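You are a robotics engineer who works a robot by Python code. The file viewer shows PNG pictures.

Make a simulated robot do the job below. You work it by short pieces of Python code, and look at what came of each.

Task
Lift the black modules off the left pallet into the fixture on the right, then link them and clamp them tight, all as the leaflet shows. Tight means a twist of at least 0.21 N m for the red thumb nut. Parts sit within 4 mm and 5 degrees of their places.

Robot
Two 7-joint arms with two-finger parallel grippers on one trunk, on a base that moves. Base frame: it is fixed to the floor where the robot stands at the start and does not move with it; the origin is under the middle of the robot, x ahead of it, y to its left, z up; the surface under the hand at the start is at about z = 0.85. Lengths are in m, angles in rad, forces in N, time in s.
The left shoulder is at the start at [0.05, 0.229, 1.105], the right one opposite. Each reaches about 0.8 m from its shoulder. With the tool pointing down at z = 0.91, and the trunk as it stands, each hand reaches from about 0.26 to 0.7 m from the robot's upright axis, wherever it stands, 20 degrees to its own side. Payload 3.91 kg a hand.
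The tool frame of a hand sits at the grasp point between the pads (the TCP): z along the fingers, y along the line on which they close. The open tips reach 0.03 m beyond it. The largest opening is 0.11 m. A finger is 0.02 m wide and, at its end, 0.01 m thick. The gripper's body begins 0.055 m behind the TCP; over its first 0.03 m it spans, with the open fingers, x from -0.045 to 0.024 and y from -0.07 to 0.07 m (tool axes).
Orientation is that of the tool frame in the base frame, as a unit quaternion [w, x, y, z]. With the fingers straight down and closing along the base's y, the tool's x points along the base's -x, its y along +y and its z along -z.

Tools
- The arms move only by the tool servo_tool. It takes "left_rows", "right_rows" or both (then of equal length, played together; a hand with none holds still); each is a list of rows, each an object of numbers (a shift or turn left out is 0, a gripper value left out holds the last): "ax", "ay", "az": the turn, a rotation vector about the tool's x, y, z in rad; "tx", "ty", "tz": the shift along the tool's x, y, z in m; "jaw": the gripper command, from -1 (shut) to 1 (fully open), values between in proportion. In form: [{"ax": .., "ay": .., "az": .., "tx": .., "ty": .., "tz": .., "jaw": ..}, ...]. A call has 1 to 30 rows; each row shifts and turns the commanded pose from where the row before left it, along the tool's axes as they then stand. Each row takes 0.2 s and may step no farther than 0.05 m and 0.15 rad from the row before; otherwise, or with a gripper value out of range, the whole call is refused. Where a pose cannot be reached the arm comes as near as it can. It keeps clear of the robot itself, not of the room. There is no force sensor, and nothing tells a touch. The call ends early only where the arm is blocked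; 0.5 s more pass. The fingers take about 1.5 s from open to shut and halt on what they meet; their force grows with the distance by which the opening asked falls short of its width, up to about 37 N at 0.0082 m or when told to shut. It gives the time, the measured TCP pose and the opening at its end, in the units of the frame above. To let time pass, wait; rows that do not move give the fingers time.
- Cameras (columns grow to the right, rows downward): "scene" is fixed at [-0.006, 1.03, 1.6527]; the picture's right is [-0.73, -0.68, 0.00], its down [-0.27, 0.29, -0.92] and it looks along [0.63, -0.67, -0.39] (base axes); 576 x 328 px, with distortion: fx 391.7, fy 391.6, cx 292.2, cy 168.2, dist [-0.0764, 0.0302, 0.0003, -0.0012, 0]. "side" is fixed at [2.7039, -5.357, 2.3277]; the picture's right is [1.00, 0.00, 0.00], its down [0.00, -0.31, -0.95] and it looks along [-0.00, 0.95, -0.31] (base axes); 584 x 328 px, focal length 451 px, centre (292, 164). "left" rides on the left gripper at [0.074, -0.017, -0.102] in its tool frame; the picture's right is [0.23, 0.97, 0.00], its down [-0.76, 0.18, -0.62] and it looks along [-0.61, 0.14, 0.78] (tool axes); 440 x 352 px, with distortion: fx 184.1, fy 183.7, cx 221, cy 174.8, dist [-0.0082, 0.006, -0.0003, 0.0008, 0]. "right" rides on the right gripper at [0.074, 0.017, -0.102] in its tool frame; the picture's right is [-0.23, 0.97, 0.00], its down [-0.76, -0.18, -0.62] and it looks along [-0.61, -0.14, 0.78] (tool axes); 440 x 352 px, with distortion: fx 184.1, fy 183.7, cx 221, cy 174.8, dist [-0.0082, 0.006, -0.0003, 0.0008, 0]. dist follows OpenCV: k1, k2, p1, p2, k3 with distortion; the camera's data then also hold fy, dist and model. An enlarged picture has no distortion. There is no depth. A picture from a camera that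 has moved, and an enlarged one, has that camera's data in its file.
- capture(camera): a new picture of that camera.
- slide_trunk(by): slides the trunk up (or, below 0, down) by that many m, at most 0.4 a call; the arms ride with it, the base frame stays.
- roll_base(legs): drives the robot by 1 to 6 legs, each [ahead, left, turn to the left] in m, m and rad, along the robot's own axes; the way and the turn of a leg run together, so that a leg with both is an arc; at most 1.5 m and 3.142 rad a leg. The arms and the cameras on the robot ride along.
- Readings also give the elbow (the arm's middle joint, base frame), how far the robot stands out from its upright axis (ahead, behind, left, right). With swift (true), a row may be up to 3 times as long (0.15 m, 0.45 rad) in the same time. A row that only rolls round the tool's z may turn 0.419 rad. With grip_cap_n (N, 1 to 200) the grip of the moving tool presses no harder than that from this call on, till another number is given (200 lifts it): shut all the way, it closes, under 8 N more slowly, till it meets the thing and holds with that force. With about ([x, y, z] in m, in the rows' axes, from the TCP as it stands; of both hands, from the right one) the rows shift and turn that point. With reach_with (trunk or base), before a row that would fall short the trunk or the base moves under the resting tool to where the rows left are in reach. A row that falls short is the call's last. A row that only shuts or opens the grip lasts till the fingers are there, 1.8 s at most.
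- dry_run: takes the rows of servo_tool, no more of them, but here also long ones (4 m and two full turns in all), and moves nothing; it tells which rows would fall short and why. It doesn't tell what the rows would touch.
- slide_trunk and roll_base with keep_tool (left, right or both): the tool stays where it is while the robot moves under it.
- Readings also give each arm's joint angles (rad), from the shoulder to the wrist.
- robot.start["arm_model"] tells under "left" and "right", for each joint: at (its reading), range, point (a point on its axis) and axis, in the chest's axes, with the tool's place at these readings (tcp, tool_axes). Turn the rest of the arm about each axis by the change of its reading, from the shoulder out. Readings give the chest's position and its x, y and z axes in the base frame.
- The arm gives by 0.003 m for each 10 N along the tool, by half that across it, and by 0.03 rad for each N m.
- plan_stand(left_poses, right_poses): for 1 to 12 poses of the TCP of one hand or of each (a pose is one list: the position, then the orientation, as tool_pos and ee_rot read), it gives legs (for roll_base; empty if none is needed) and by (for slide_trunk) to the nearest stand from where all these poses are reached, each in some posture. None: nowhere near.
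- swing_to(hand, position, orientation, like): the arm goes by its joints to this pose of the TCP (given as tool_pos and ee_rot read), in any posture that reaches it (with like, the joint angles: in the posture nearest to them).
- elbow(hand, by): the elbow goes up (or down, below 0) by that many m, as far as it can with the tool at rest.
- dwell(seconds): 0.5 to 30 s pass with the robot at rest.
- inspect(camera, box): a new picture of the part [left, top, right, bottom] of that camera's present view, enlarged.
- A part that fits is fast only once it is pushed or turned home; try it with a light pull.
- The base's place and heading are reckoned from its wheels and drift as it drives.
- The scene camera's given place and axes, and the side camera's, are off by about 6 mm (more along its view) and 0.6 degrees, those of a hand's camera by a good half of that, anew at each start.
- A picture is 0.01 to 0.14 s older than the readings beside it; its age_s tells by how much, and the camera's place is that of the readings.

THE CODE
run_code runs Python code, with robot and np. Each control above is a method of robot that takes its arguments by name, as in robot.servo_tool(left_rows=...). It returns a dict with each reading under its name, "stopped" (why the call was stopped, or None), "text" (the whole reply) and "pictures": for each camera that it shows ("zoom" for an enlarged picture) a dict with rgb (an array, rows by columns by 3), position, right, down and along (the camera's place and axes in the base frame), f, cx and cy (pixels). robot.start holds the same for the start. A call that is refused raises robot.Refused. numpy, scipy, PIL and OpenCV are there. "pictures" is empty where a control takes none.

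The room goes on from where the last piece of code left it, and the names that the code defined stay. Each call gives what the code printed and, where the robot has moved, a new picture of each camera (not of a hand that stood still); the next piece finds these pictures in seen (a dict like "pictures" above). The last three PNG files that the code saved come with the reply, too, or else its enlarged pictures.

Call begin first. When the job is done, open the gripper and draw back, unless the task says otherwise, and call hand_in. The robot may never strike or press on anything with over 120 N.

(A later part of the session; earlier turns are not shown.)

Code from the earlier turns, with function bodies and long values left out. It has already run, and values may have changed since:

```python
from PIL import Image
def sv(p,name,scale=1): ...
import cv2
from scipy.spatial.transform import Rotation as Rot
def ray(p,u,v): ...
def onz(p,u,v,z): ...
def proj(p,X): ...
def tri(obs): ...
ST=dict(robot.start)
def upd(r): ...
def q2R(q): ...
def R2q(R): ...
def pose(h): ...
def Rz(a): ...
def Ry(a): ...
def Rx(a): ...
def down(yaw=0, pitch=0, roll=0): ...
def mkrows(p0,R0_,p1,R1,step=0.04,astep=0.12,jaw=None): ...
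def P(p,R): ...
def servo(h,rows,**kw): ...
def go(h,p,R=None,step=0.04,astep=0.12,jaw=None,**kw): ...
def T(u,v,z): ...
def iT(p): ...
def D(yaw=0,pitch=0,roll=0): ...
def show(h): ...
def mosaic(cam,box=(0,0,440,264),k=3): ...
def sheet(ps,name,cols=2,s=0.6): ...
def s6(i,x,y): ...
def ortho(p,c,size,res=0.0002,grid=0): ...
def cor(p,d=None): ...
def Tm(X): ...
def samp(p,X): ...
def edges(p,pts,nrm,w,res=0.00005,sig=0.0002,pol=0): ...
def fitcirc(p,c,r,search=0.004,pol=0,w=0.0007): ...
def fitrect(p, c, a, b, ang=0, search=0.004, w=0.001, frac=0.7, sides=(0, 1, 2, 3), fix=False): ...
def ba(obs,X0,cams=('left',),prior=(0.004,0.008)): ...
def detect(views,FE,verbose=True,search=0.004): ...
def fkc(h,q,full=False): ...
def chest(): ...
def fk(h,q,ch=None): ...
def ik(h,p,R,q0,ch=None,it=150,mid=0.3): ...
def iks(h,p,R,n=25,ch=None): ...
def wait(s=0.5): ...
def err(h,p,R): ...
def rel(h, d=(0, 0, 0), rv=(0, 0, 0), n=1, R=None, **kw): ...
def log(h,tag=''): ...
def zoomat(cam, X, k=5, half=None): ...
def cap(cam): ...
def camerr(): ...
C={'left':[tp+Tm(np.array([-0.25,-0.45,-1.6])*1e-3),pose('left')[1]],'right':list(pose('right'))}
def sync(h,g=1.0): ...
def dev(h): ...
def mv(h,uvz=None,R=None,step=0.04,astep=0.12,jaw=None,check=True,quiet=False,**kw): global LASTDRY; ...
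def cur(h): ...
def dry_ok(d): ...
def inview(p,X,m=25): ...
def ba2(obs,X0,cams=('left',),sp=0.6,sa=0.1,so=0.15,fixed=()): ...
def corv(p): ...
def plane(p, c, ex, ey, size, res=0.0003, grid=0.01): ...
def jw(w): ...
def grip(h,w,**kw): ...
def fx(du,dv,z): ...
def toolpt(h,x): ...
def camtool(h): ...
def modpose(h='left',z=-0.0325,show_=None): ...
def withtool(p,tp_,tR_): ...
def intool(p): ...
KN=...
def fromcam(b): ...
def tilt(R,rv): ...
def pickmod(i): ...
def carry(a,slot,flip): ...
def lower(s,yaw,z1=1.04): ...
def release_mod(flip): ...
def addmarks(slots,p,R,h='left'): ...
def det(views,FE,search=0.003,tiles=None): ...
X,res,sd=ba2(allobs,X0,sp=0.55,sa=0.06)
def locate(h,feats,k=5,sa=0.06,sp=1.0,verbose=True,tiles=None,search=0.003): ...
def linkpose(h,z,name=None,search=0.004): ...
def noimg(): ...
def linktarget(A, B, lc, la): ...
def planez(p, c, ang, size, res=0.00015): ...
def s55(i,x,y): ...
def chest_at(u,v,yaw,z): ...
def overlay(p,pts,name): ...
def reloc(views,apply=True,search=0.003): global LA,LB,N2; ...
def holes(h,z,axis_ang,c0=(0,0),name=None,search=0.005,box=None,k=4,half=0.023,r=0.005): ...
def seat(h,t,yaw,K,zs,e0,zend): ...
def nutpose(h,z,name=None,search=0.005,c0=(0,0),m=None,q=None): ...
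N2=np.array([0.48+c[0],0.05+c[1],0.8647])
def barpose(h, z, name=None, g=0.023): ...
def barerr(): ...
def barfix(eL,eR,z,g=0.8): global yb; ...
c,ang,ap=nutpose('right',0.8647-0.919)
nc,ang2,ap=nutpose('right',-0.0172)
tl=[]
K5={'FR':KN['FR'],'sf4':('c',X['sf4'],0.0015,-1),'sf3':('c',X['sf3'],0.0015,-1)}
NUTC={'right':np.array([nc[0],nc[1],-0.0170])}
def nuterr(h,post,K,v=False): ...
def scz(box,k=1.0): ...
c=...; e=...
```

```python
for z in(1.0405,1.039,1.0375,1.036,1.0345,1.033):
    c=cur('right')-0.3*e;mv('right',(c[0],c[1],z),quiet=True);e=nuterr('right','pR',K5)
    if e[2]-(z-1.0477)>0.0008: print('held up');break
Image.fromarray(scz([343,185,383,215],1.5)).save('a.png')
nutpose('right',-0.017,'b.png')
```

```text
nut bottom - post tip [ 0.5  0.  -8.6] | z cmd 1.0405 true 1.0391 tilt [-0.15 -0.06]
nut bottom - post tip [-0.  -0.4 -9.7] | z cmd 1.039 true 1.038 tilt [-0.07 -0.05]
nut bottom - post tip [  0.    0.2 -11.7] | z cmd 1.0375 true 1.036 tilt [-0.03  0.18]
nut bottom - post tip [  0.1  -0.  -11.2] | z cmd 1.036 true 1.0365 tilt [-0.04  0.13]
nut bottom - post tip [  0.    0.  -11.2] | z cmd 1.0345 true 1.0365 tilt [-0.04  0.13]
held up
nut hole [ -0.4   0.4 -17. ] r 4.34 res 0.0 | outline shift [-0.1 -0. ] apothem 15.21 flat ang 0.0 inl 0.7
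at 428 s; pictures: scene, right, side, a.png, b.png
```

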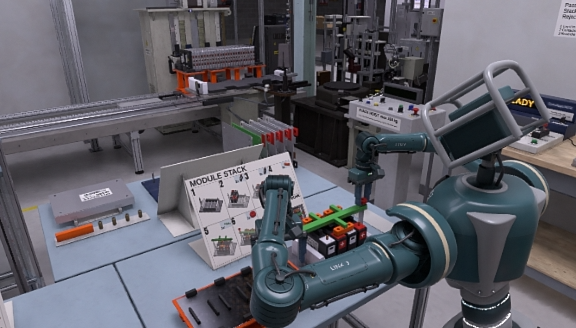

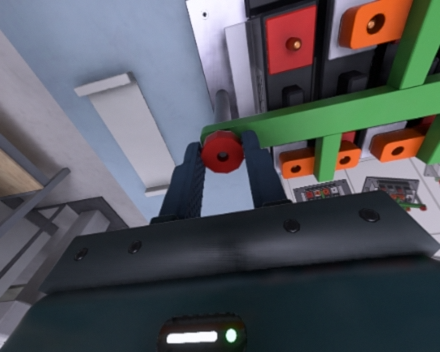

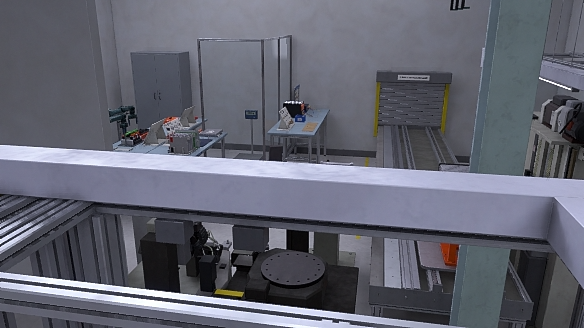

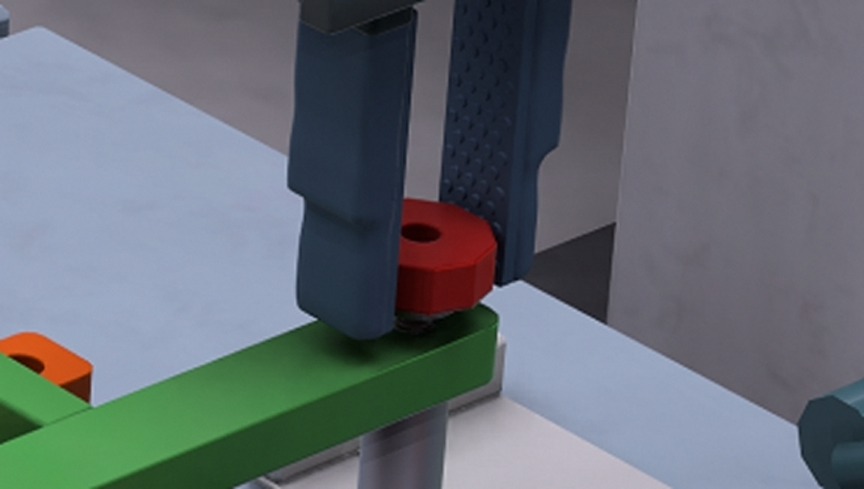

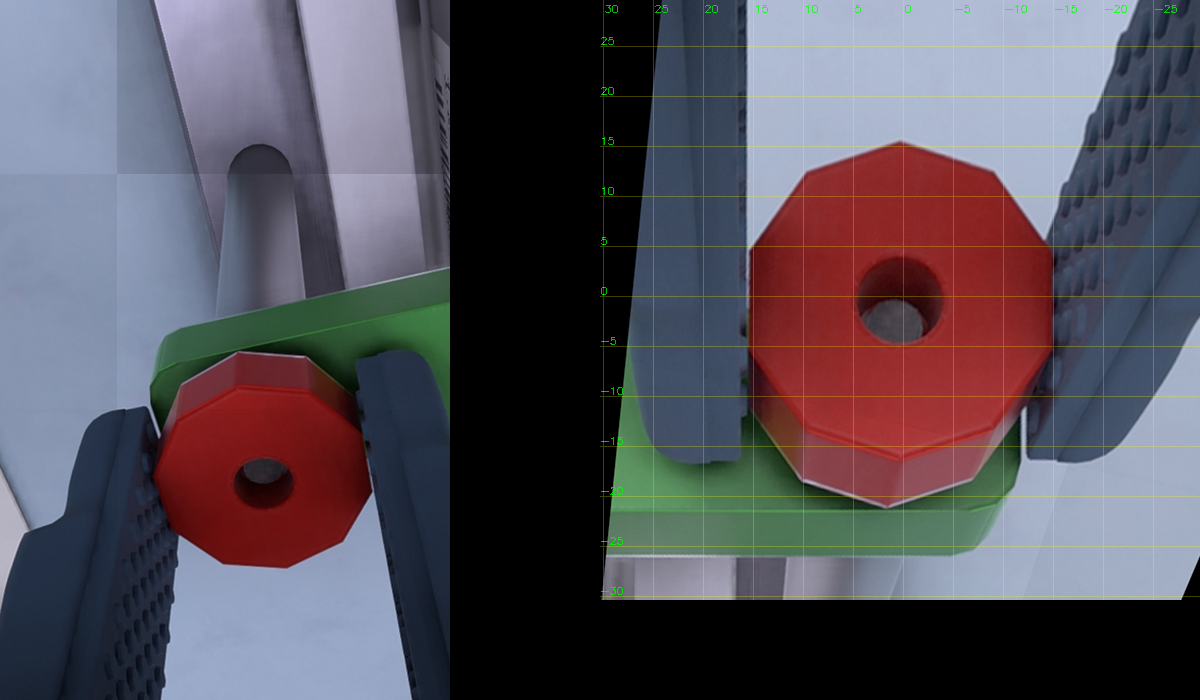

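```python
YAW={'right':0.0}
def spin(h,dyaw,dz=0,astep=0.14,**kw):
    # turn about the vertical by dyaw (deg, + is anticlockwise from above)
    p0,Ra=C[h];n=max(1,int(np.ceil(abs(np.radians(dyaw))/astep)))
    rows=[dict(az=float(-np.radians(dyaw)/n),tz=float(-dz/n)) if dz else dict(az=float(-np.radians(dyaw)/n)) for i in range(n)]
    r=servo(h,rows,**kw)
    C[h]=[p0+Ra[:,2]*(-dz),Ra@Rot.from_rotvec([0,0,-np.radians(dyaw)]).as_matrix()];YAW[h]+=dyaw
    if r['stopped']: raise RuntimeError(r['stopped'])
    return r
def stat(h):
    b=cap(h);p,R=fromcam(b);a=np.degrees(iT(Rot.from_matrix(R@C[h][1].T).as_rotvec()));e,a2=dev(h)
    print('yaw',round(YAW[h],1),'lag',round(a[2],2),round(a2[2],2),'z cmd',round(cur(h)[2],4),'z cam/read',round(p[2],4),round(ST[h+'_tool_pos'][2],4),'xy',np.round(iT(p-C[h][0])[:2]*1000,1),'w',ST[h+'_grip_width'],'j7',ST[h+'_joint angles'][6])
    return (a[2]+a2[2])/2
mv('right',cur('right')*[1,1,0]+[0,0,1.036],quiet=True,grip_cap_n=22,jaw=-1);stat('right')
for i in range(7):
    spin('right',-36,-0.00015);l=stat('right')
    if l>0.9: break
Image.fromarray(scz([343,185,383,215],1.5)).save('a.png')
nutpose('right',-0.017,'b.png')
```

```text
yaw 0.0 lag 0.18 0.19 z cmd 1.036 z cam/read 1.0353 1.0379 xy [ 0.3 -0.4] w 0.031 j7 -1.937
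yaw -36.0 lag 0.36 0.35 z cmd 1.0358 z cam/read 1.0353 1.0378 xy [0.4 0.1] w 0.031 j7 -1.311
yaw -72.0 lag 0.33 0.27 z cmd 1.0357 z cam/read 1.036 1.0376 xy [-0.6 -0.7] w 0.031 j7 -0.686
yaw -108.0 lag 0.31 0.15 z cmd 1.0355 z cam/read 1.0353 1.0359 xy [-1.6  0.3] w 0.031 j7 -0.056
yaw -144.0 lag 0.0 0.17 z cmd 1.0354 z cam/read 1.0351 1.0358 xy [-1.3  1. ] w 0.031 j7 0.574
yaw -180.0 lag 0.12 0.19 z cmd 1.0352 z cam/read 1.0357 1.0359 xy [0.3 2.5] w 0.031 j7 1.197
yaw -216.0 lag 0.22 0.24 z cmd 1.0351 z cam/read 1.0354 1.0358 xy [0.5 0.7] w 0.031 j7 1.819
yaw -252.0 lag -0.01 -0.06 z cmd 1.0349 z cam/read 1.0358 1.0356 xy [0.8 1.9] w 0.031 j7 2.445
nut hole [ -0.4   0.3 -17. ] r 4.28 res 0.1 | outline shift [0.1 0.1] apothem 15.09 flat ang -0.1 inl 0.64
at 438 s; pictures: scene, right, side, a.png, b.png
```

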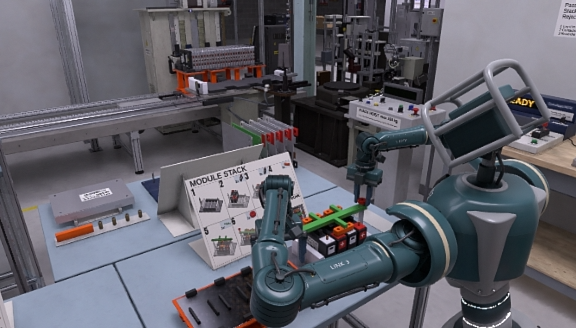

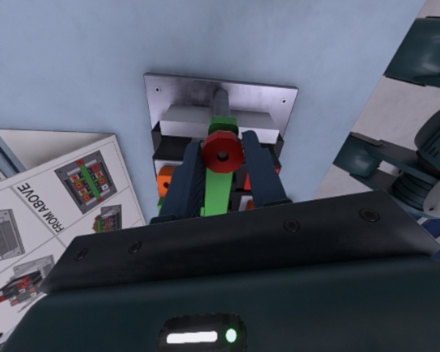

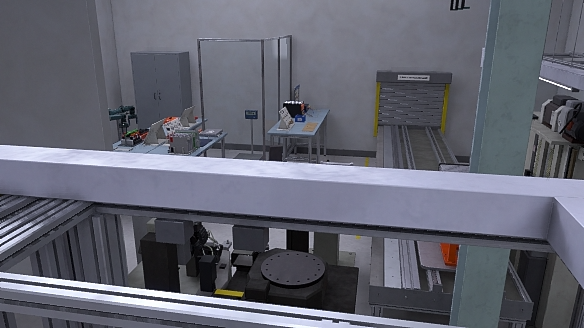

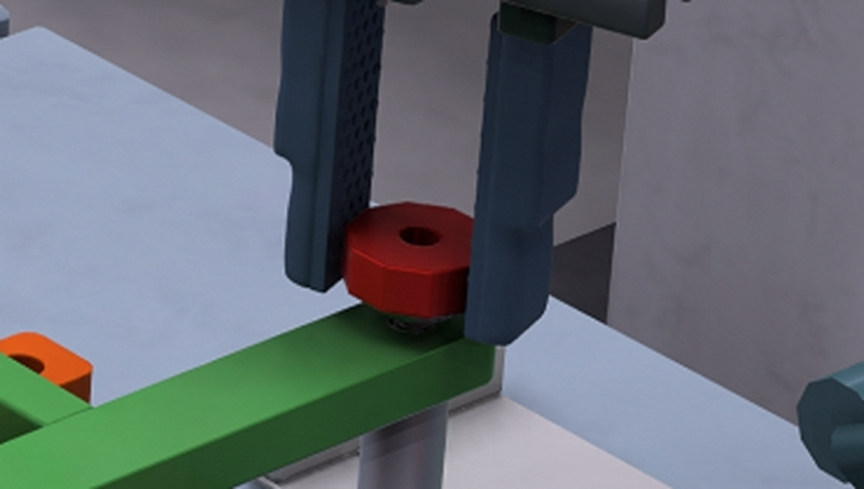

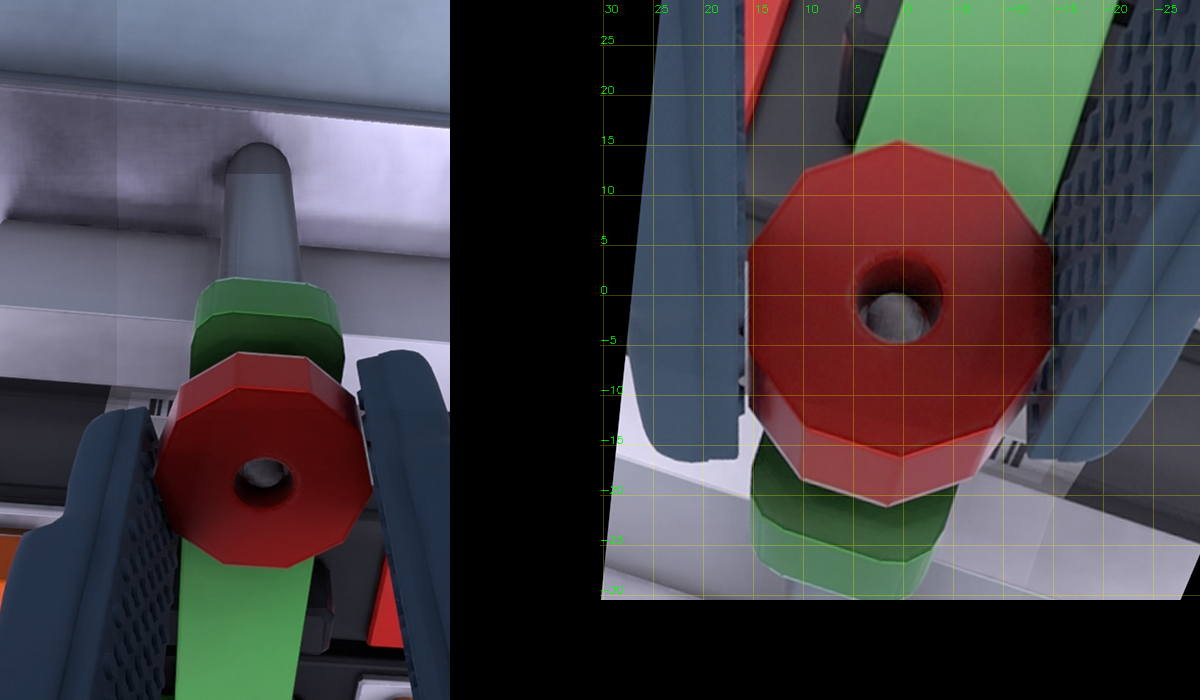

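```python
def nutheight(h,post):
    # top of the nut over the bar's top, from the hand camera: height at which its hole lies on the post's axis
    FMs=None
    p,R=locate(h,KALL,search=0.002,verbose=False)
    m=zoomat(h,X[post],6);q=cor(withtool(m,p,R));z0=iT(p)[2]-0.017
    c,r,e=fitcirc(q,[X[post][0],X[post][1],z0],0.00435,search=0.003)
    o=iT(q['position']);d=c-o;s=((X[post][:2]-o[:2])@d[:2])/(d[:2]@d[:2]);zt=o[2]+s*d[2]
    print('   nut top z',round(zt,4),'TCP true',round(iT(p)[2],4),'xy off',np.round((iT(p)-X[post])[:2]*1000,1),'r',round(r*s*1000,2));return zt,iT(p)
KALL={n:KN[n] for n in('FL','FR','BL','BR')};KALL.update({n:('c',X[n],0.0015,-1) for n in('sf1','sf4')})
def regrip(h,post,back=288,zc=None,cap_=22):
    grip(h,0.043)
    if zc is not None: mv(h,cur(h)*[1,1,0]+[0,0,zc],quiet=True)
    spin(h,back,astep=0.3)
    zt,pt=nutheight(h,post)
    c,ang,ap=nutpose(h,zt-pt[2])
    assert abs(c[0])<0.003 and abs(c[1])<0.003 and abs(ap-0.0152)<0.0005
    if abs(ang)>1: spin(h,ang)
    if np.linalg.norm(c[:2])>0.001: mv(h,cur(h)+Rz(YAW[h])@np.array([c[0],c[1],0])*0.5,quiet=True)
    grip(h,0,grip_cap_n=cap_);wait(0.5)
    return zt
def stroke(h,n=8,step=36,lim=0.8):
    for i in range(n):
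        spin(h,-step,-0.00125*step/360);l=stat(h)
        if l>lim or ST[h+'_grip_width']>0.0316: print('resistance');return False
    return True
nutheight('right','pR')
regrip('right','pR',zc=1.0368);ok=stroke('right',4,72)
if ok: regrip('right','pR',zc=1.0358);ok=stroke('right',4,72)
nutheight('right','pR')
Image.fromarray(scz([343,185,383,215],1.5)).save('a.png')
```

```text
nut top z 1.0182 TCP true 1.0354 xy off [0.  0.3] r 4.3
right width 0.043
   nut top z 1.0188 TCP true 1.0368 xy off [-0.   0.1] r 4.38
nut hole [ -0.    0.1 -18. ] r 4.37 res 0.04 | outline shift [-0.1  0. ] apothem 15.28 flat ang -0.5 inl 0.72
right width 0.0314
yaw -36.0 lag 0.27 0.24 z cmd 1.0365 z cam/read 1.0354 1.0358 xy [ 0.8 -0.1] w 0.0314 j7 -1.311
yaw -108.0 lag 0.1 0.09 z cmd 1.0363 z cam/read 1.0354 1.0356 xy [-0.5  1.1] w 0.0314 j7 -0.052
yaw -180.0 lag 0.09 0.07 z cmd 1.036 z cam/read 1.0356 1.0354 xy [0.5 0.9] w 0.0314 j7 1.194
yaw -252.0 lag 0.05 0.1 z cmd 1.0358 z cam/read 1.0348 1.0344 xy [0.5 1.4] w 0.0314 j7 2.445
right width 0.0432
   nut top z 1.0179 TCP true 1.037 xy off [0.4 0.5] r 4.35
nut hole [ -0.5   0.  -19.1] r 4.36 res 0.04 | outline shift [-0.2  0. ] apothem 15.27 flat ang 0.1 inl 0.72
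right width 0.0314
yaw -36.0 lag 0.04 -0.01 z cmd 1.0356 z cam/read 1.0356 1.036 xy [0.9 0.1] w 0.0307 j7 -1.306
yaw -108.0 lag -0.09 -0.16 z cmd 1.0353 z cam/read 1.0367 1.0359 xy [-0.8  1.4] w 0.0307 j7 -0.051
yaw -180.0 lag 0.33 0.3 z cmd 1.035 z cam/read 1.0339 1.0358 xy [0.1 1.3] w 0.0312 j7 1.189
yaw -252.0 lag 0.25 0.27 z cmd 1.0348 z cam/read 1.0353 1.0356 xy [0.5 1.7] w 0.0309 j7 2.438
   nut top z 1.016 TCP true 1.0355 xy off [0.2 0.2] r 4.31
at 469 s; pictures: scene, side, a.png
```

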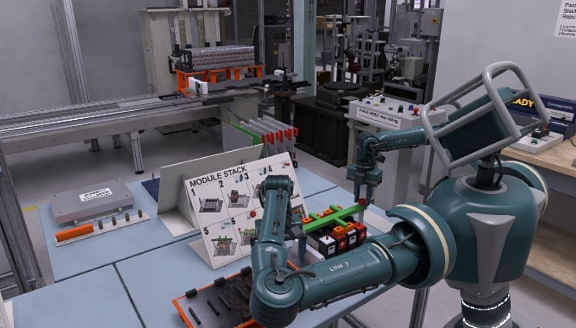

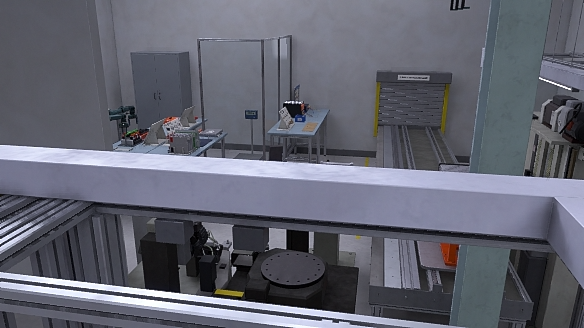

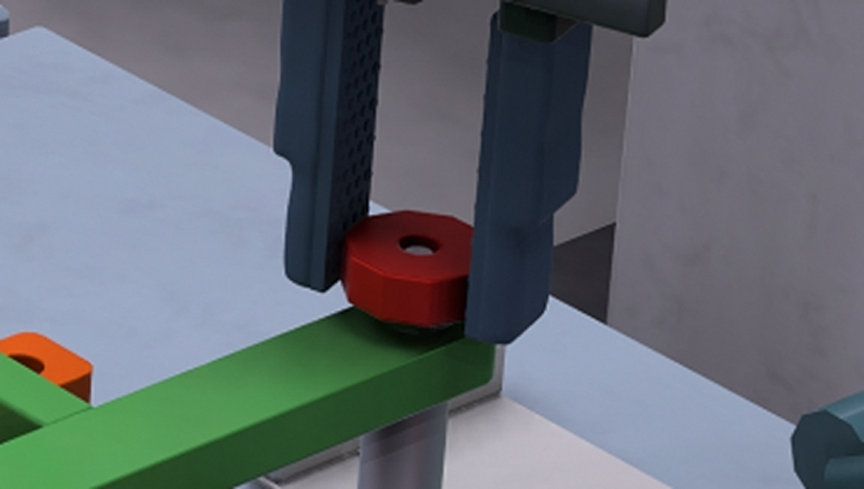

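```python
regrip('right','pR',zc=1.0335);ok=stroke('right',8,36)
nutheight('right','pR')
Image.fromarray(scz([343,185,383,215],1.5)).save('a.png')
grip('right',0.043)
```

```text
right width 0.0428
   nut top z 1.0172 TCP true 1.0348 xy off [-0.5 -0.5] r 4.27
nut hole [  0.7   0.3 -17.6] r 4.26 res 0.05 | outline shift [-0.3  0. ] apothem 15.24 flat ang 0.0 inl 0.68
right width 0.0313
yaw 0.0 lag 0.2 0.07 z cmd 1.0334 z cam/read 1.0342 1.0346 xy [-1.7  0.3] w 0.0313 j7 -1.93
yaw -36.0 lag -0.04 -0.12 z cmd 1.0333 z cam/read 1.0344 1.0345 xy [-1.  2.] w 0.0313 j7 -1.299
yaw -72.0 lag 0.07 0.02 z cmd 1.0331 z cam/read 1.0341 1.0339 xy [-0.7  1.1] w 0.0313 j7 -0.677
yaw -108.0 lag 0.22 0.15 z cmd 1.033 z cam/read 1.0335 1.0338 xy [-0.2  1.8] w 0.0313 j7 -0.054
yaw -144.0 lag 0.04 0.05 z cmd 1.0329 z cam/read 1.0333 1.035 xy [-0.6  2.1] w 0.0313 j7 0.572
yaw -180.0 lag -0.22 -0.15 z cmd 1.0328 z cam/read 1.0334 1.0349 xy [1.7 0.7] w 0.0313 j7 1.201
yaw -216.0 lag -0.16 -0.12 z cmd 1.0326 z cam/read 1.0327 1.0338 xy [1.7 1.2] w 0.0313 j7 1.822
yaw -252.0 lag -0.23 -0.22 z cmd 1.0325 z cam/read 1.0332 1.0337 xy [ 0.8 -0.6] w 0.0313 j7 2.445
   nut top z 1.0155 TCP true 1.0335 xy off [ 0.2 -0.7] r 4.27
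right width 0.0431
at 489 s; pictures: scene, right, side, a.png
```

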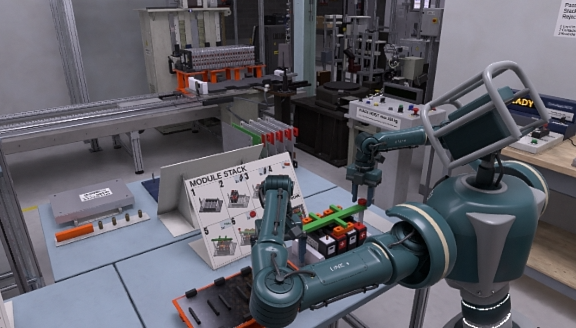

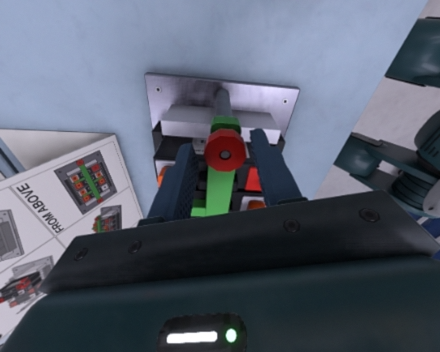

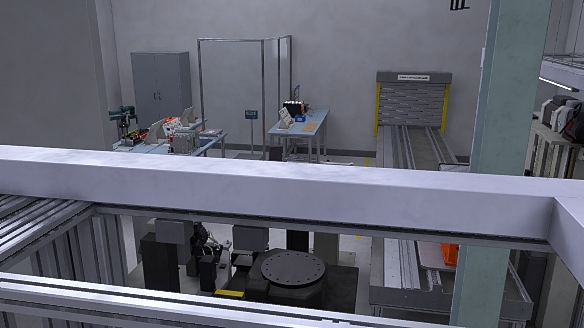

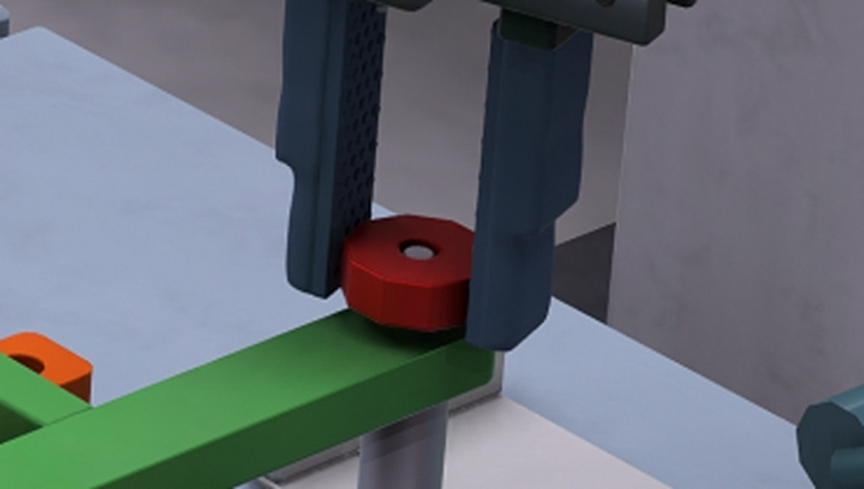

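```python
cR=cur('right').copy()
mv('right',cR*[1,1,0]+[0,0,1.08],step=0.015);spin('right',252,astep=0.3);mv('right',(0.60,-0.02,1.08))
N1=X['nut'].copy();print(N1)
mv('left',(N1[0],N1[1]+0.02,1.03),D(0),jaw=jw(0.05))
mv('left',(N1[0],N1[1],0.925),step=0.025);wait()
c,ang,ap=nutpose('left',0.8647-0.925,'a.png')
```

```text
right cmd [0.6313 0.1146 1.08  ] dev mm [-0.5  1.   1.4] deg [0.12 0.2  0.35] w 0.0431 q [ 1.88  0.38 -1.66  1.58 -1.28  1.6   2.42]
right cmd [ 0.6  -0.02  1.08] dev mm [-2.4  1.4  4.7] deg [-0.12  0.1   0.19] w 0.0431 q [ 1.73  0.81 -1.43  1.86 -1.39  1.78 -2.08]
[0.4738 0.3292 0.8647]
left cmd [0.4738 0.3492 1.03  ] dev mm [ 0.6 -0.2  1.1] deg [0.21 0.25 0.19] w 0.05 q [ 1.88  0.94 -1.69  2.4   1.79 -1.53  1.46]
left cmd [0.4738 0.3292 0.925 ] dev mm [-2.  -2.4  2.2] deg [0.23 0.02 0.07] w 0.05 q [ 1.66  0.83 -1.88  2.38  1.44 -1.36  1.58]
nut hole [  0.2   3.3 -60.3] r 4.32 res 0.03 | outline shift [-0.2 -0.1] apothem 15.01 flat ang 9.4 inl 0.91
at 499 s; pictures: scene, right, left, side, a.png
```

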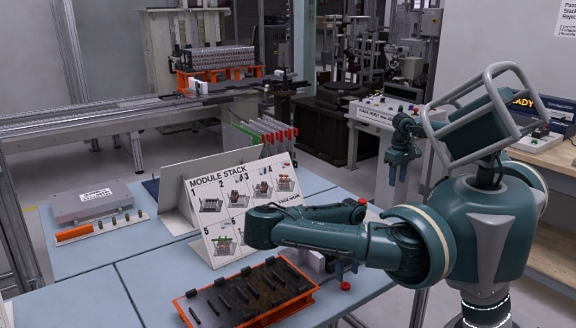

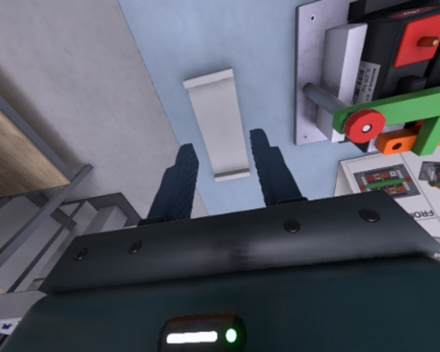

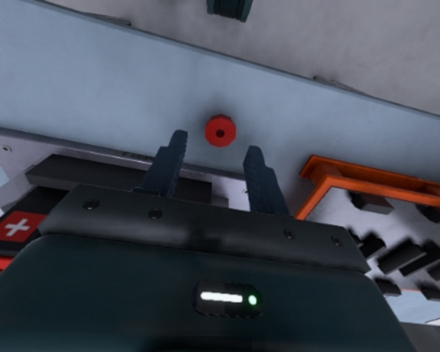

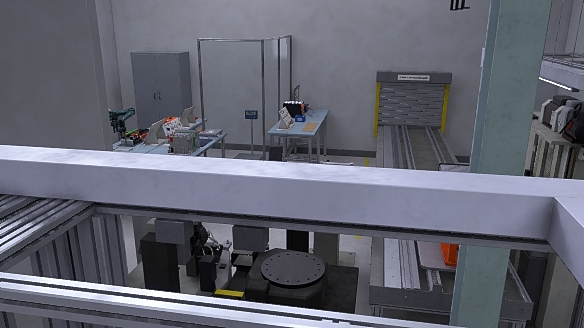

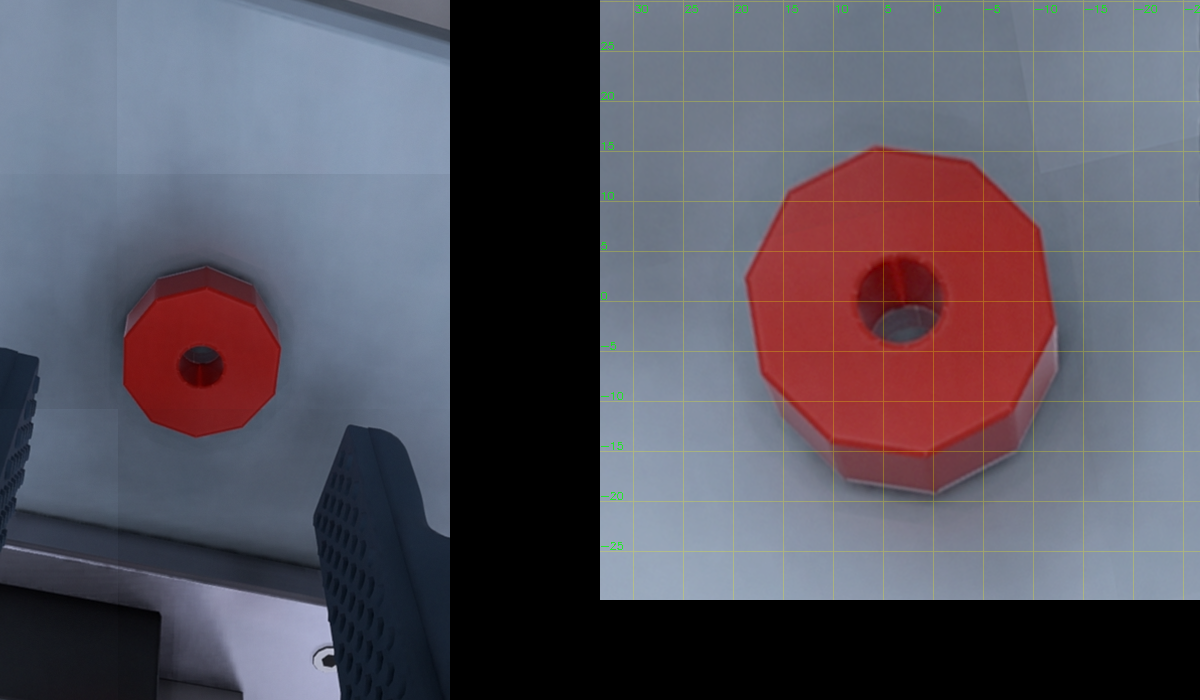

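```python
KN.pop('nut',None)
yl=ang
mv('left',cur('left')*[1,1,0]+np.array([c[0]+0.001,c[1],0])*0.8+[0,0,0.8805],D(yl),step=0.012);wait()
def nutz(h,z):
    c,ang,ap=nutpose(h,z);o=iT(intool(cap(h))['position']);c2=o+(c-o)*0.01523/ap;print('   by size',np.round(c2*1000,1));return c2,ang
c,ang2=nutz('left',-0.0175)
for i in range(3):
    if abs(c[0])<0.0007 and abs(c[1])<0.0015: break
    mv('left',cur('left')+Rz(yl)@np.array([c[0],c[1],0])*0.7,quiet=True);c,ang2=nutz('left',-0.0175)
grip('left',0,grip_cap_n=200);wait()
mv('left',cur('left')+[0,0,0.04],step=0.012)
nc,ang2=nutz('left',c[2])
NUTC['left']=nc
mv('left',(0.50,0.36,1.07),D(0))
mv('left',(X['pL'][0],X['pL'][1],1.08),D(0),step=0.03);wait()
YAW['left']=0.0
K6={'FL':KN['FL'],'sf1':('c',X['sf1'],0.0015,-1),'sf2':('c',X['sf2'],0.0015,-1),'pL':KN['pL']}
tl=[];p,R=locate('left',K6,tiles=tl)
sheet(tl,'b.png',cols=12,s=1);sv(mosaic('left',box=(100,0,340,220),k=4),'a.png')
```

```text
left cmd [0.4747 0.3318 0.8805] dev mm [ 1.9 -1.   2.9] deg [ 0.3   0.28 -0.04] w 0.05 q [ 1.55  0.82 -1.93  2.33  1.3  -1.31  1.73]
nut hole [ -4.   -0.1 -17.5] r 4.35 res 0.05 | outline shift [-0.2 -0. ] apothem 15.03 flat ang 0.4 inl 0.8
   by size [ -3.    0.1 -19.1]
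nut hole [ -0.6  -0.1 -17.5] r 4.49 res 0.06 | outline shift [-0.4 -0.1] apothem 15.16 flat ang 0.1 inl 0.8
   by size [ -0.3  -0.1 -18. ]
left width 0.0308
left cmd [0.4726 0.3315 0.9205] dev mm [ 0.2 -1.8  2.6] deg [ 0.21  0.15 -0.15] w 0.0308 q [ 1.63  0.85 -1.86  2.38  1.42 -1.38  1.72]
nut hole [ -0.4   0.7 -18. ] r 4.38 res 0.05 | outline shift [-0.2 -0. ] apothem 15.29 flat ang 0.1 inl 0.64
   by size [ -0.7   0.6 -17.6]
left cmd [0.5  0.36 1.07] dev mm [ 0.8 -2.1 -2.3] deg [-0.   -0.   -0.04] w 0.0308 q [ 1.94  0.96 -1.62  2.27  1.89 -1.62  1.34]
left cmd [0.6316 0.3791 1.08  ] dev mm [ 1.3 -0.8 -0.5] deg [-0.   -0.   -0.04] w 0.0308 q [ 1.87  0.81 -1.64  1.76  1.8  -1.68  0.98]
locate FL:0.1 sf1:0.2 sf2:0.3 pL:0.2 | true-cmd [ 1.7 -1.5  0.4] deg [-0.04  0.09  0.05] | cam-cmd [ 1.2 -0.9  1.6]
at 507 s; pictures: scene, left, side, b.png, a.png
```

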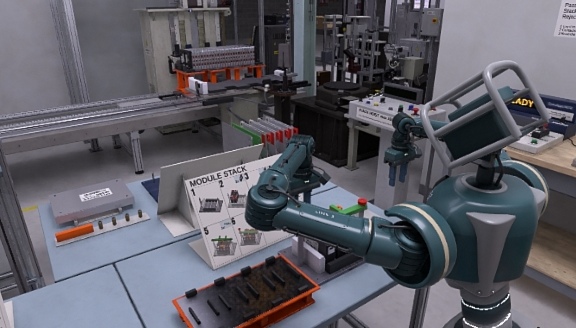

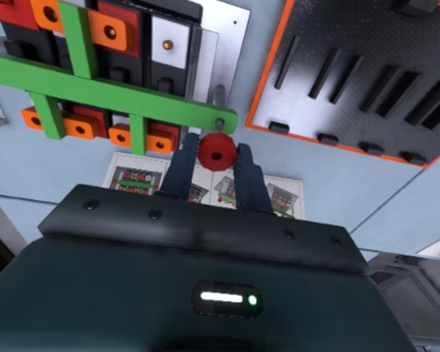

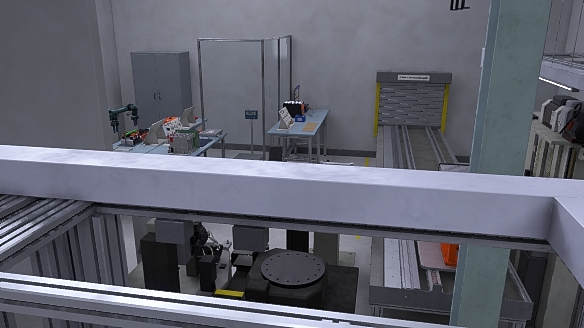

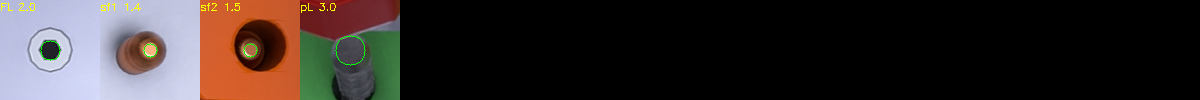

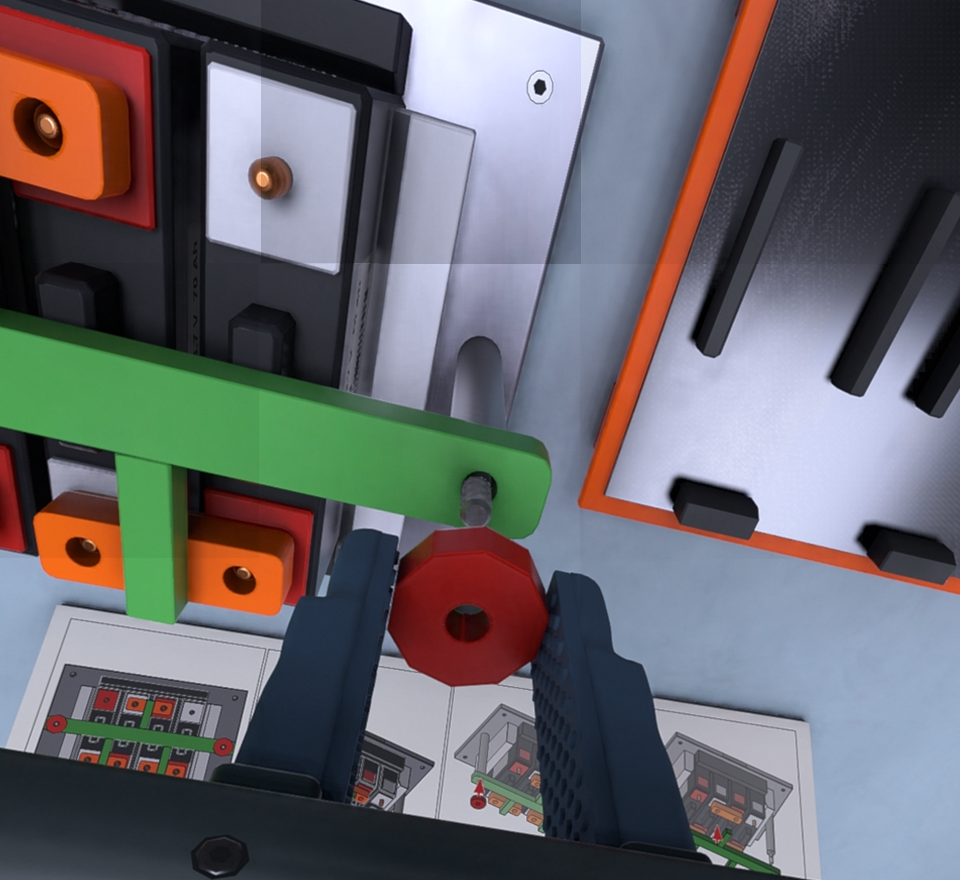

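```python
K6.pop('pL')
c=cur('left');mv('left',(c[0]-0.0008,c[1]+0.0008,1.052),step=0.008);wait()
e=nuterr('left','pL',K6,True)
for i in range(4):
    if np.linalg.norm(e[:2])<0.0007: break
    mv('left',cur('left')-0.55*e*[1,1,0],quiet=True);e=nuterr('left','pL',K6)
z0=1.0147+0.016-NUTC['left'][2];off=e[2]-(1.052-z0);print('free offset',off)
for z in(1.0495,1.047,1.0445,1.042,1.0395,1.0375,1.036,1.0345):
    c=cur('left')-0.35*e;mv('left',(c[0],c[1],z),quiet=True);e=nuterr('left','pL',K6)
    if e[2]-(z-z0)-off>0.0018: print('held up');break
nutpose('left',NUTC['left'][2],'b.png')
```

```text
left cmd [0.6308 0.3799 1.052 ] dev mm [ 0.9 -1.5  2.3] deg [-0.   -0.    0.07] w 0.0308 q [ 1.84  0.82 -1.69  1.79  1.77 -1.61  0.98]
locate FL:0.1 sf1:0.2 sf2:0.2 | true-cmd [ 1.4 -1.7  1.5] deg [-0.07  0.1   0.06] | cam-cmd [ 1.1 -0.9  0.3]
nut bottom - post tip [-0.2 -0.3  5.2] | z cmd 1.052 true 1.0535 tilt [-0.07  0.1 ]
free offset 0.0014562578002230708
nut bottom - post tip [ 0.  -0.4  2. ] | z cmd 1.0495 true 1.0502 tilt [0.05 0.1 ]
nut bottom - post tip [ 0.5  0.5 -0. ] | z cmd 1.047 true 1.0482 tilt [-0.05  0.14]
nut bottom - post tip [-0.  -0.4 -2.4] | z cmd 1.0445 true 1.0458 tilt [-0.    0.11]
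nut bottom - post tip [ 0.3 -0.  -5.2] | z cmd 1.042 true 1.0431 tilt [0.05 0.16]
nut bottom - post tip [-0.2  0.5 -7.8] | z cmd 1.0395 true 1.0405 tilt [-0.04  0.1 ]
nut bottom - post tip [-0.6 -0.3 -9.9] | z cmd 1.0375 true 1.0383 tilt [0.09 0.1 ]
nut bottom - post tip [ -0.2  -0.2 -10.5] | z cmd 1.036 true 1.0377 tilt [0.06 0.06]
nut bottom - post tip [ -0.2  -0.2 -10.6] | z cmd 1.0345 true 1.0377 tilt [0.07 0.06]
nut hole [ -0.7   0.6 -17.6] r 4.35 res 0.05 | outline shift [-0.2 -0. ] apothem 15.22 flat ang 0.2 inl 0.77
at 512 s; pictures: scene, left, side, b.png
```

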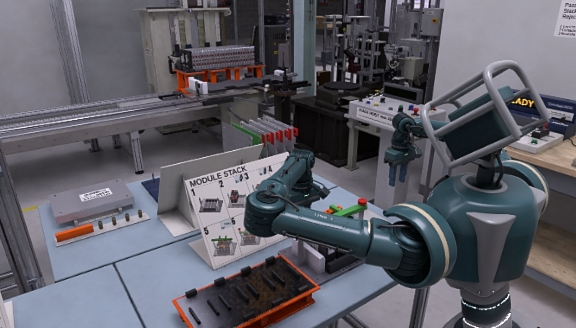

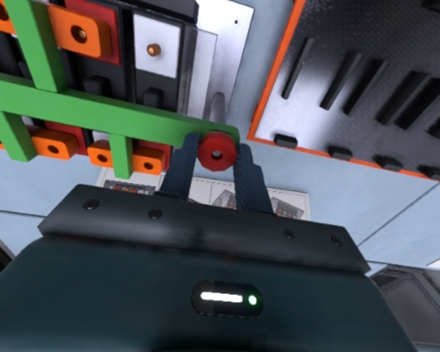

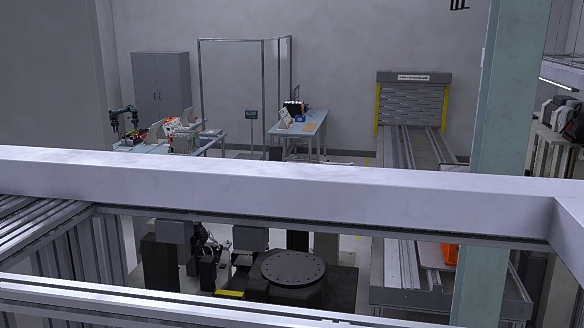

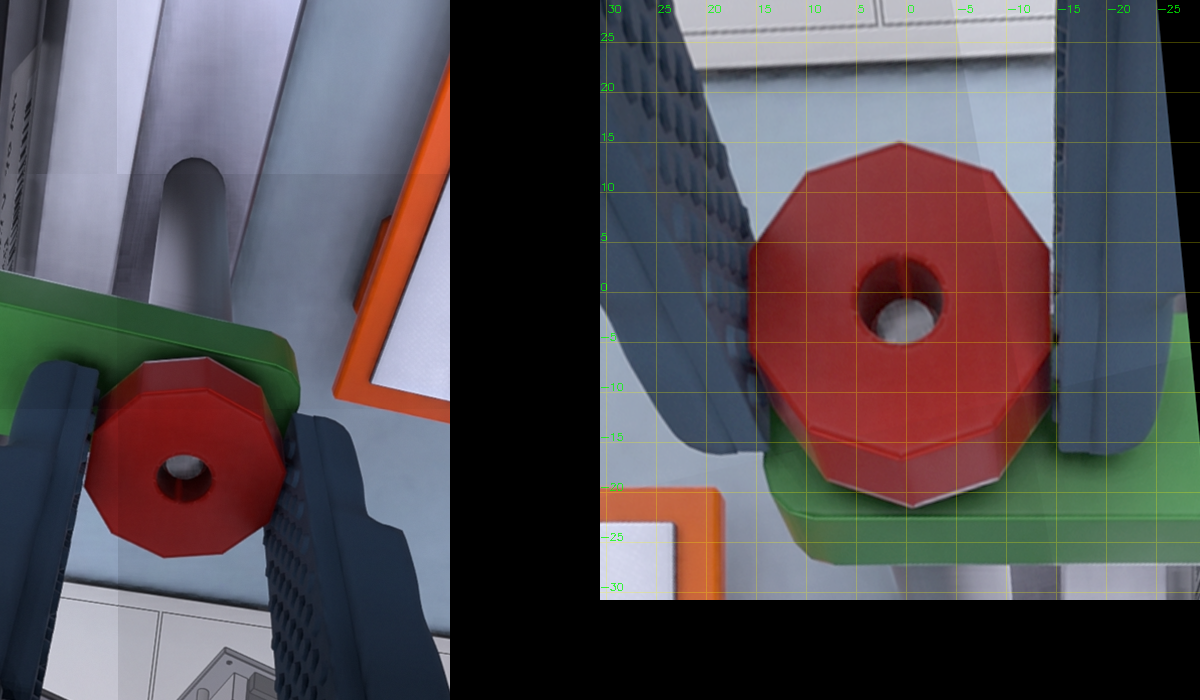

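```python
grip('left',0,grip_cap_n=22)
ok=stroke('left',3,72);nutheight('left','pL')
for zc in(1.0345,1.0335,1.0325):
    if ok: regrip('left','pL',zc=zc);ok=stroke('left',4,72)
nutheight('left','pL');nutpose('left',-0.018,'a.png')
```

```text
left width 0.0308
yaw -72.0 lag 0.03 -0.06 z cmd 1.0342 z cam/read 1.0368 1.0377 xy [-1.1 -0.7] w 0.0308 j7 -0.262
yaw -144.0 lag 0.11 0.05 z cmd 1.034 z cam/read 1.0371 1.0361 xy [-0.5  1.2] w 0.0308 j7 -1.517
yaw -216.0 lag 0.3 0.14 z cmd 1.0337 z cam/read 1.0366 1.0359 xy [0.7 0.2] w 0.0308 j7 -2.766
   nut top z 1.0186 TCP true 1.0369 xy off [0.3 0.5] r 4.29
left width 0.043
   nut top z 1.0186 TCP true 1.0354 xy off [ 0.7 -1.7] r 4.36
nut hole [  1.4   1.1 -16.8] r 4.36 res 0.05 | outline shift [-0.2 -0. ] apothem 15.26 flat ang 0.6 inl 0.7
left width 0.0311
yaw 0.0 lag 0.03 0.07 z cmd 1.0342 z cam/read 1.0353 1.0353 xy [ 0.7 -3. ] w 0.0311 j7 0.99
yaw -72.0 lag -0.11 -0.31 z cmd 1.034 z cam/read 1.0347 1.035 xy [ 0.3 -2.9] w 0.0311 j7 -0.265
yaw -144.0 lag -0.0 -0.19 z cmd 1.0337 z cam/read 1.0341 1.0341 xy [-0.5  0. ] w 0.0311 j7 -1.515
yaw -216.0 lag -0.35 -0.27 z cmd 1.0335 z cam/read 1.033 1.0355 xy [ 0.9 -0.7] w 0.0311 j7 -2.777
left width 0.0432
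   nut top z 1.0175 TCP true 1.0367 xy off [ 1.  -0.1] r 4.34
nut hole [ -0.3   0.9 -19.3] r 4.33 res 0.05 | outline shift [-0.2  0. ] apothem 15.25 flat ang 1.0 inl 0.76
left width 0.0309
yaw 1.0 lag -0.22 -0.14 z cmd 1.0332 z cam/read 1.0352 1.0364 xy [ 1.4 -1.9] w 0.0307 j7 1.009
yaw -71.0 lag -0.52 -0.6 z cmd 1.033 z cam/read 1.0347 1.0353 xy [-0.3 -3.3] w 0.0307 j7 -0.251
yaw -143.0 lag -0.1 -0.14 z cmd 1.0327 z cam/read 1.0351 1.0352 xy [-0.1 -2. ] w 0.0307 j7 -1.497
yaw -215.0 lag -0.32 -0.53 z cmd 1.0325 z cam/read 1.0341 1.0348 xy [ 0.6 -1.5] w 0.0307 j7 -2.758
left width 0.0432
   nut top z 1.0164 TCP true 1.0354 xy off [-0.   0.5] r 4.32
nut hole [ -0.5  -0.3 -18.9] r 4.31 res 0.04 | outline shift [-0.3 -0. ] apothem 15.23 flat ang 0.3 inl 0.75
left width 0.0312
yaw 1.0 lag -0.03 -0.14 z cmd 1.0322 z cam/read 1.0353 1.0357 xy [ 1.4 -2.3] w 0.0312 j7 1.018
yaw -71.0 lag -0.27 -0.35 z cmd 1.032 z cam/read 1.0347 1.0347 xy [-0.  -1.8] w 0.0312 j7 -0.243
yaw -143.0 lag -0.22 -0.5 z cmd 1.0317 z cam/read 1.0341 1.0348 xy [-0.7 -0.4] w 0.0312 j7 -1.499
yaw -215.0 lag -0.29 -0.27 z cmd 1.0315 z cam/read 1.0348 1.0354 xy [0.9 0.7] w 0.0312 j7 -2.754
   nut top z 1.0159 TCP true 1.0349 xy off [0.2 0.9] r 4.24
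nut hole [ -1.    0.6 -18. ] r 4.19 res 0.06 | outline shift [0.1 0. ] apothem 14.97 flat ang 0.5 inl 0.63
at 565 s; pictures: scene, left, side, a.png
```

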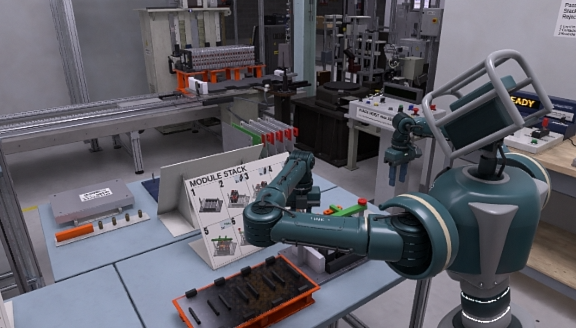

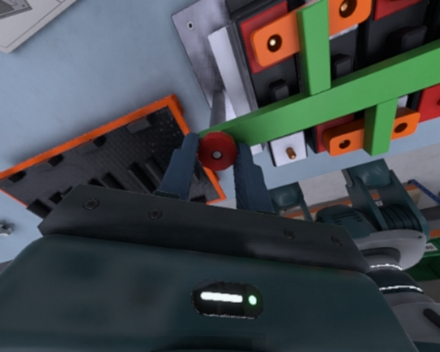

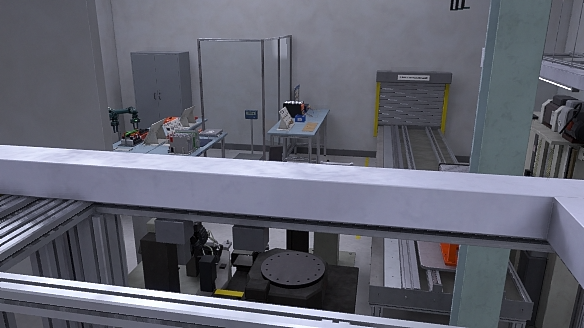

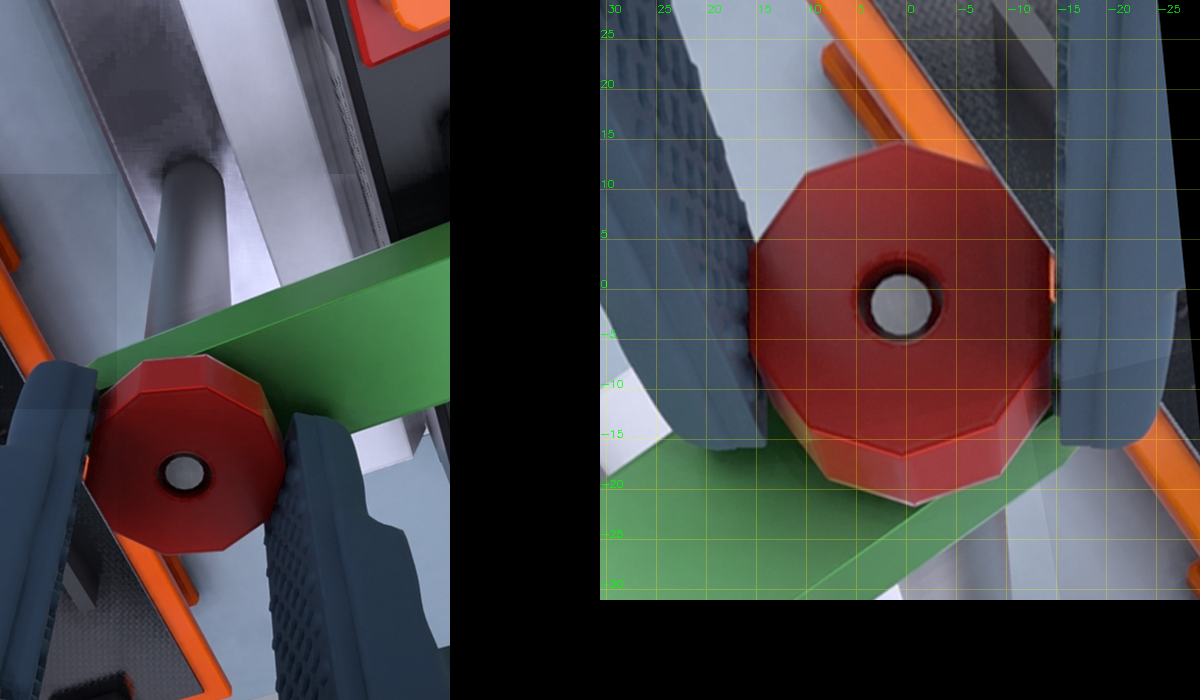

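```python
regrip('left','pL',zc=1.0302)
ok=stroke('left',24,12,lim=0.35)
nutheight('left','pL');nutpose('left',-0.018,'a.png')
```

```text
left width 0.0429
   nut top z 1.0157 TCP true 1.035 xy off [0.2 1.6] r 4.32
nut hole [ -1.6  -0.4 -19.3] r 4.3 res 0.03 | outline shift [-0.2 -0. ] apothem 15.24 flat ang 0.1 inl 0.73
left width 0.0309
yaw 61.0 lag 0.08 0.04 z cmd 1.0302 z cam/read 1.0348 1.0345 xy [2.1 0.1] w 0.0309 j7 2.068
yaw 49.0 lag 0.01 -0.09 z cmd 1.0301 z cam/read 1.0352 1.0344 xy [1.1 0.2] w 0.0309 j7 1.855
yaw 37.0 lag -0.0 -0.03 z cmd 1.0301 z cam/read 1.0341 1.0344 xy [ 1.7 -0.7] w 0.0309 j7 1.646
yaw 25.0 lag -0.14 -0.15 z cmd 1.03 z cam/read 1.0343 1.034 xy [ 1.1 -1. ] w 0.0309 j7 1.436
yaw 13.0 lag 0.0 -0.11 z cmd 1.03 z cam/read 1.0348 1.0339 xy [ 1.6 -0.9] w 0.0309 j7 1.229
yaw 1.0 lag 0.01 -0.14 z cmd 1.0299 z cam/read 1.0341 1.0339 xy [ 1.6 -2.2] w 0.0309 j7 1.019
yaw -11.0 lag -0.19 -0.19 z cmd 1.0299 z cam/read 1.0348 1.0346 xy [ 0.5 -1.5] w 0.0309 j7 0.808
yaw -23.0 lag -0.08 -0.12 z cmd 1.0299 z cam/read 1.0344 1.0346 xy [ 1.2 -2. ] w 0.0309 j7 0.602
yaw -35.0 lag 0.23 0.19 z cmd 1.0298 z cam/read 1.0348 1.0346 xy [ 0.1 -2.2] w 0.0309 j7 0.398
yaw -47.0 lag 0.03 -0.01 z cmd 1.0298 z cam/read 1.034 1.0345 xy [ 0.2 -1.7] w 0.0309 j7 0.183
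yaw -59.0 lag 0.25 0.05 z cmd 1.0297 z cam/read 1.0335 1.0351 xy [ 0.7 -2.1] w 0.0309 j7 -0.019
yaw -71.0 lag -0.13 -0.19 z cmd 1.0297 z cam/read 1.035 1.035 xy [-0.1 -1. ] w 0.0309 j7 -0.234
yaw -83.0 lag -0.29 -0.35 z cmd 1.0297 z cam/read 1.0346 1.035 xy [-0.1 -1.3] w 0.0309 j7 -0.45
yaw -95.0 lag -0.19 -0.31 z cmd 1.0296 z cam/read 1.0346 1.035 xy [ 0.2 -1. ] w 0.0309 j7 -0.658
yaw -107.0 lag -0.28 -0.27 z cmd 1.0296 z cam/read 1.0344 1.0341 xy [ 0.2 -0.8] w 0.0309 j7 -0.869
yaw -119.0 lag -0.26 -0.32 z cmd 1.0295 z cam/read 1.0325 1.0341 xy [0.2 1.1] w 0.0309 j7 -1.079
yaw -131.0 lag -0.34 -0.2 z cmd 1.0295 z cam/read 1.0338 1.034 xy [-0.3  0.4] w 0.0309 j7 -1.29
yaw -143.0 lag -0.39 -0.39 z cmd 1.0294 z cam/read 1.0338 1.034 xy [0.1 0.1] w 0.0309 j7 -1.497
yaw -155.0 lag -0.52 -0.49 z cmd 1.0294 z cam/read 1.0335 1.0339 xy [-0.2  0.4] w 0.0309 j7 -1.712
yaw -167.0 lag -0.16 -0.22 z cmd 1.0294 z cam/read 1.0348 1.0339 xy [-1.1 -0.4] w 0.0309 j7 -1.916
yaw -179.0 lag -0.26 -0.38 z cmd 1.0293 z cam/read 1.0343 1.0339 xy [-0.3 -0.2] w 0.0309 j7 -2.129
yaw -191.0 lag -0.03 -0.08 z cmd 1.0293 z cam/read 1.0335 1.0338 xy [1.1 1. ] w 0.0309 j7 -2.335
yaw -203.0 lag -0.01 -0.09 z cmd 1.0292 z cam/read 1.0328 1.0338 xy [1.5 0. ] w 0.0309 j7 -2.543
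yaw -215.0 lag -0.06 -0.27 z cmd 1.0292 z cam/read 1.0333 1.0339 xy [1.1 0.1] w 0.0309 j7 -2.752
   nut top z 1.0149 TCP true 1.034 xy off [0.3 0.8] r 4.29
nut hole [ -1.    0.6 -18. ] r 4.23 res 0.05 | outline shift [ 0.1 -0. ] apothem 14.97 flat ang 1.3 inl 0.57
at 590 s; pictures: scene, side, a.png
```

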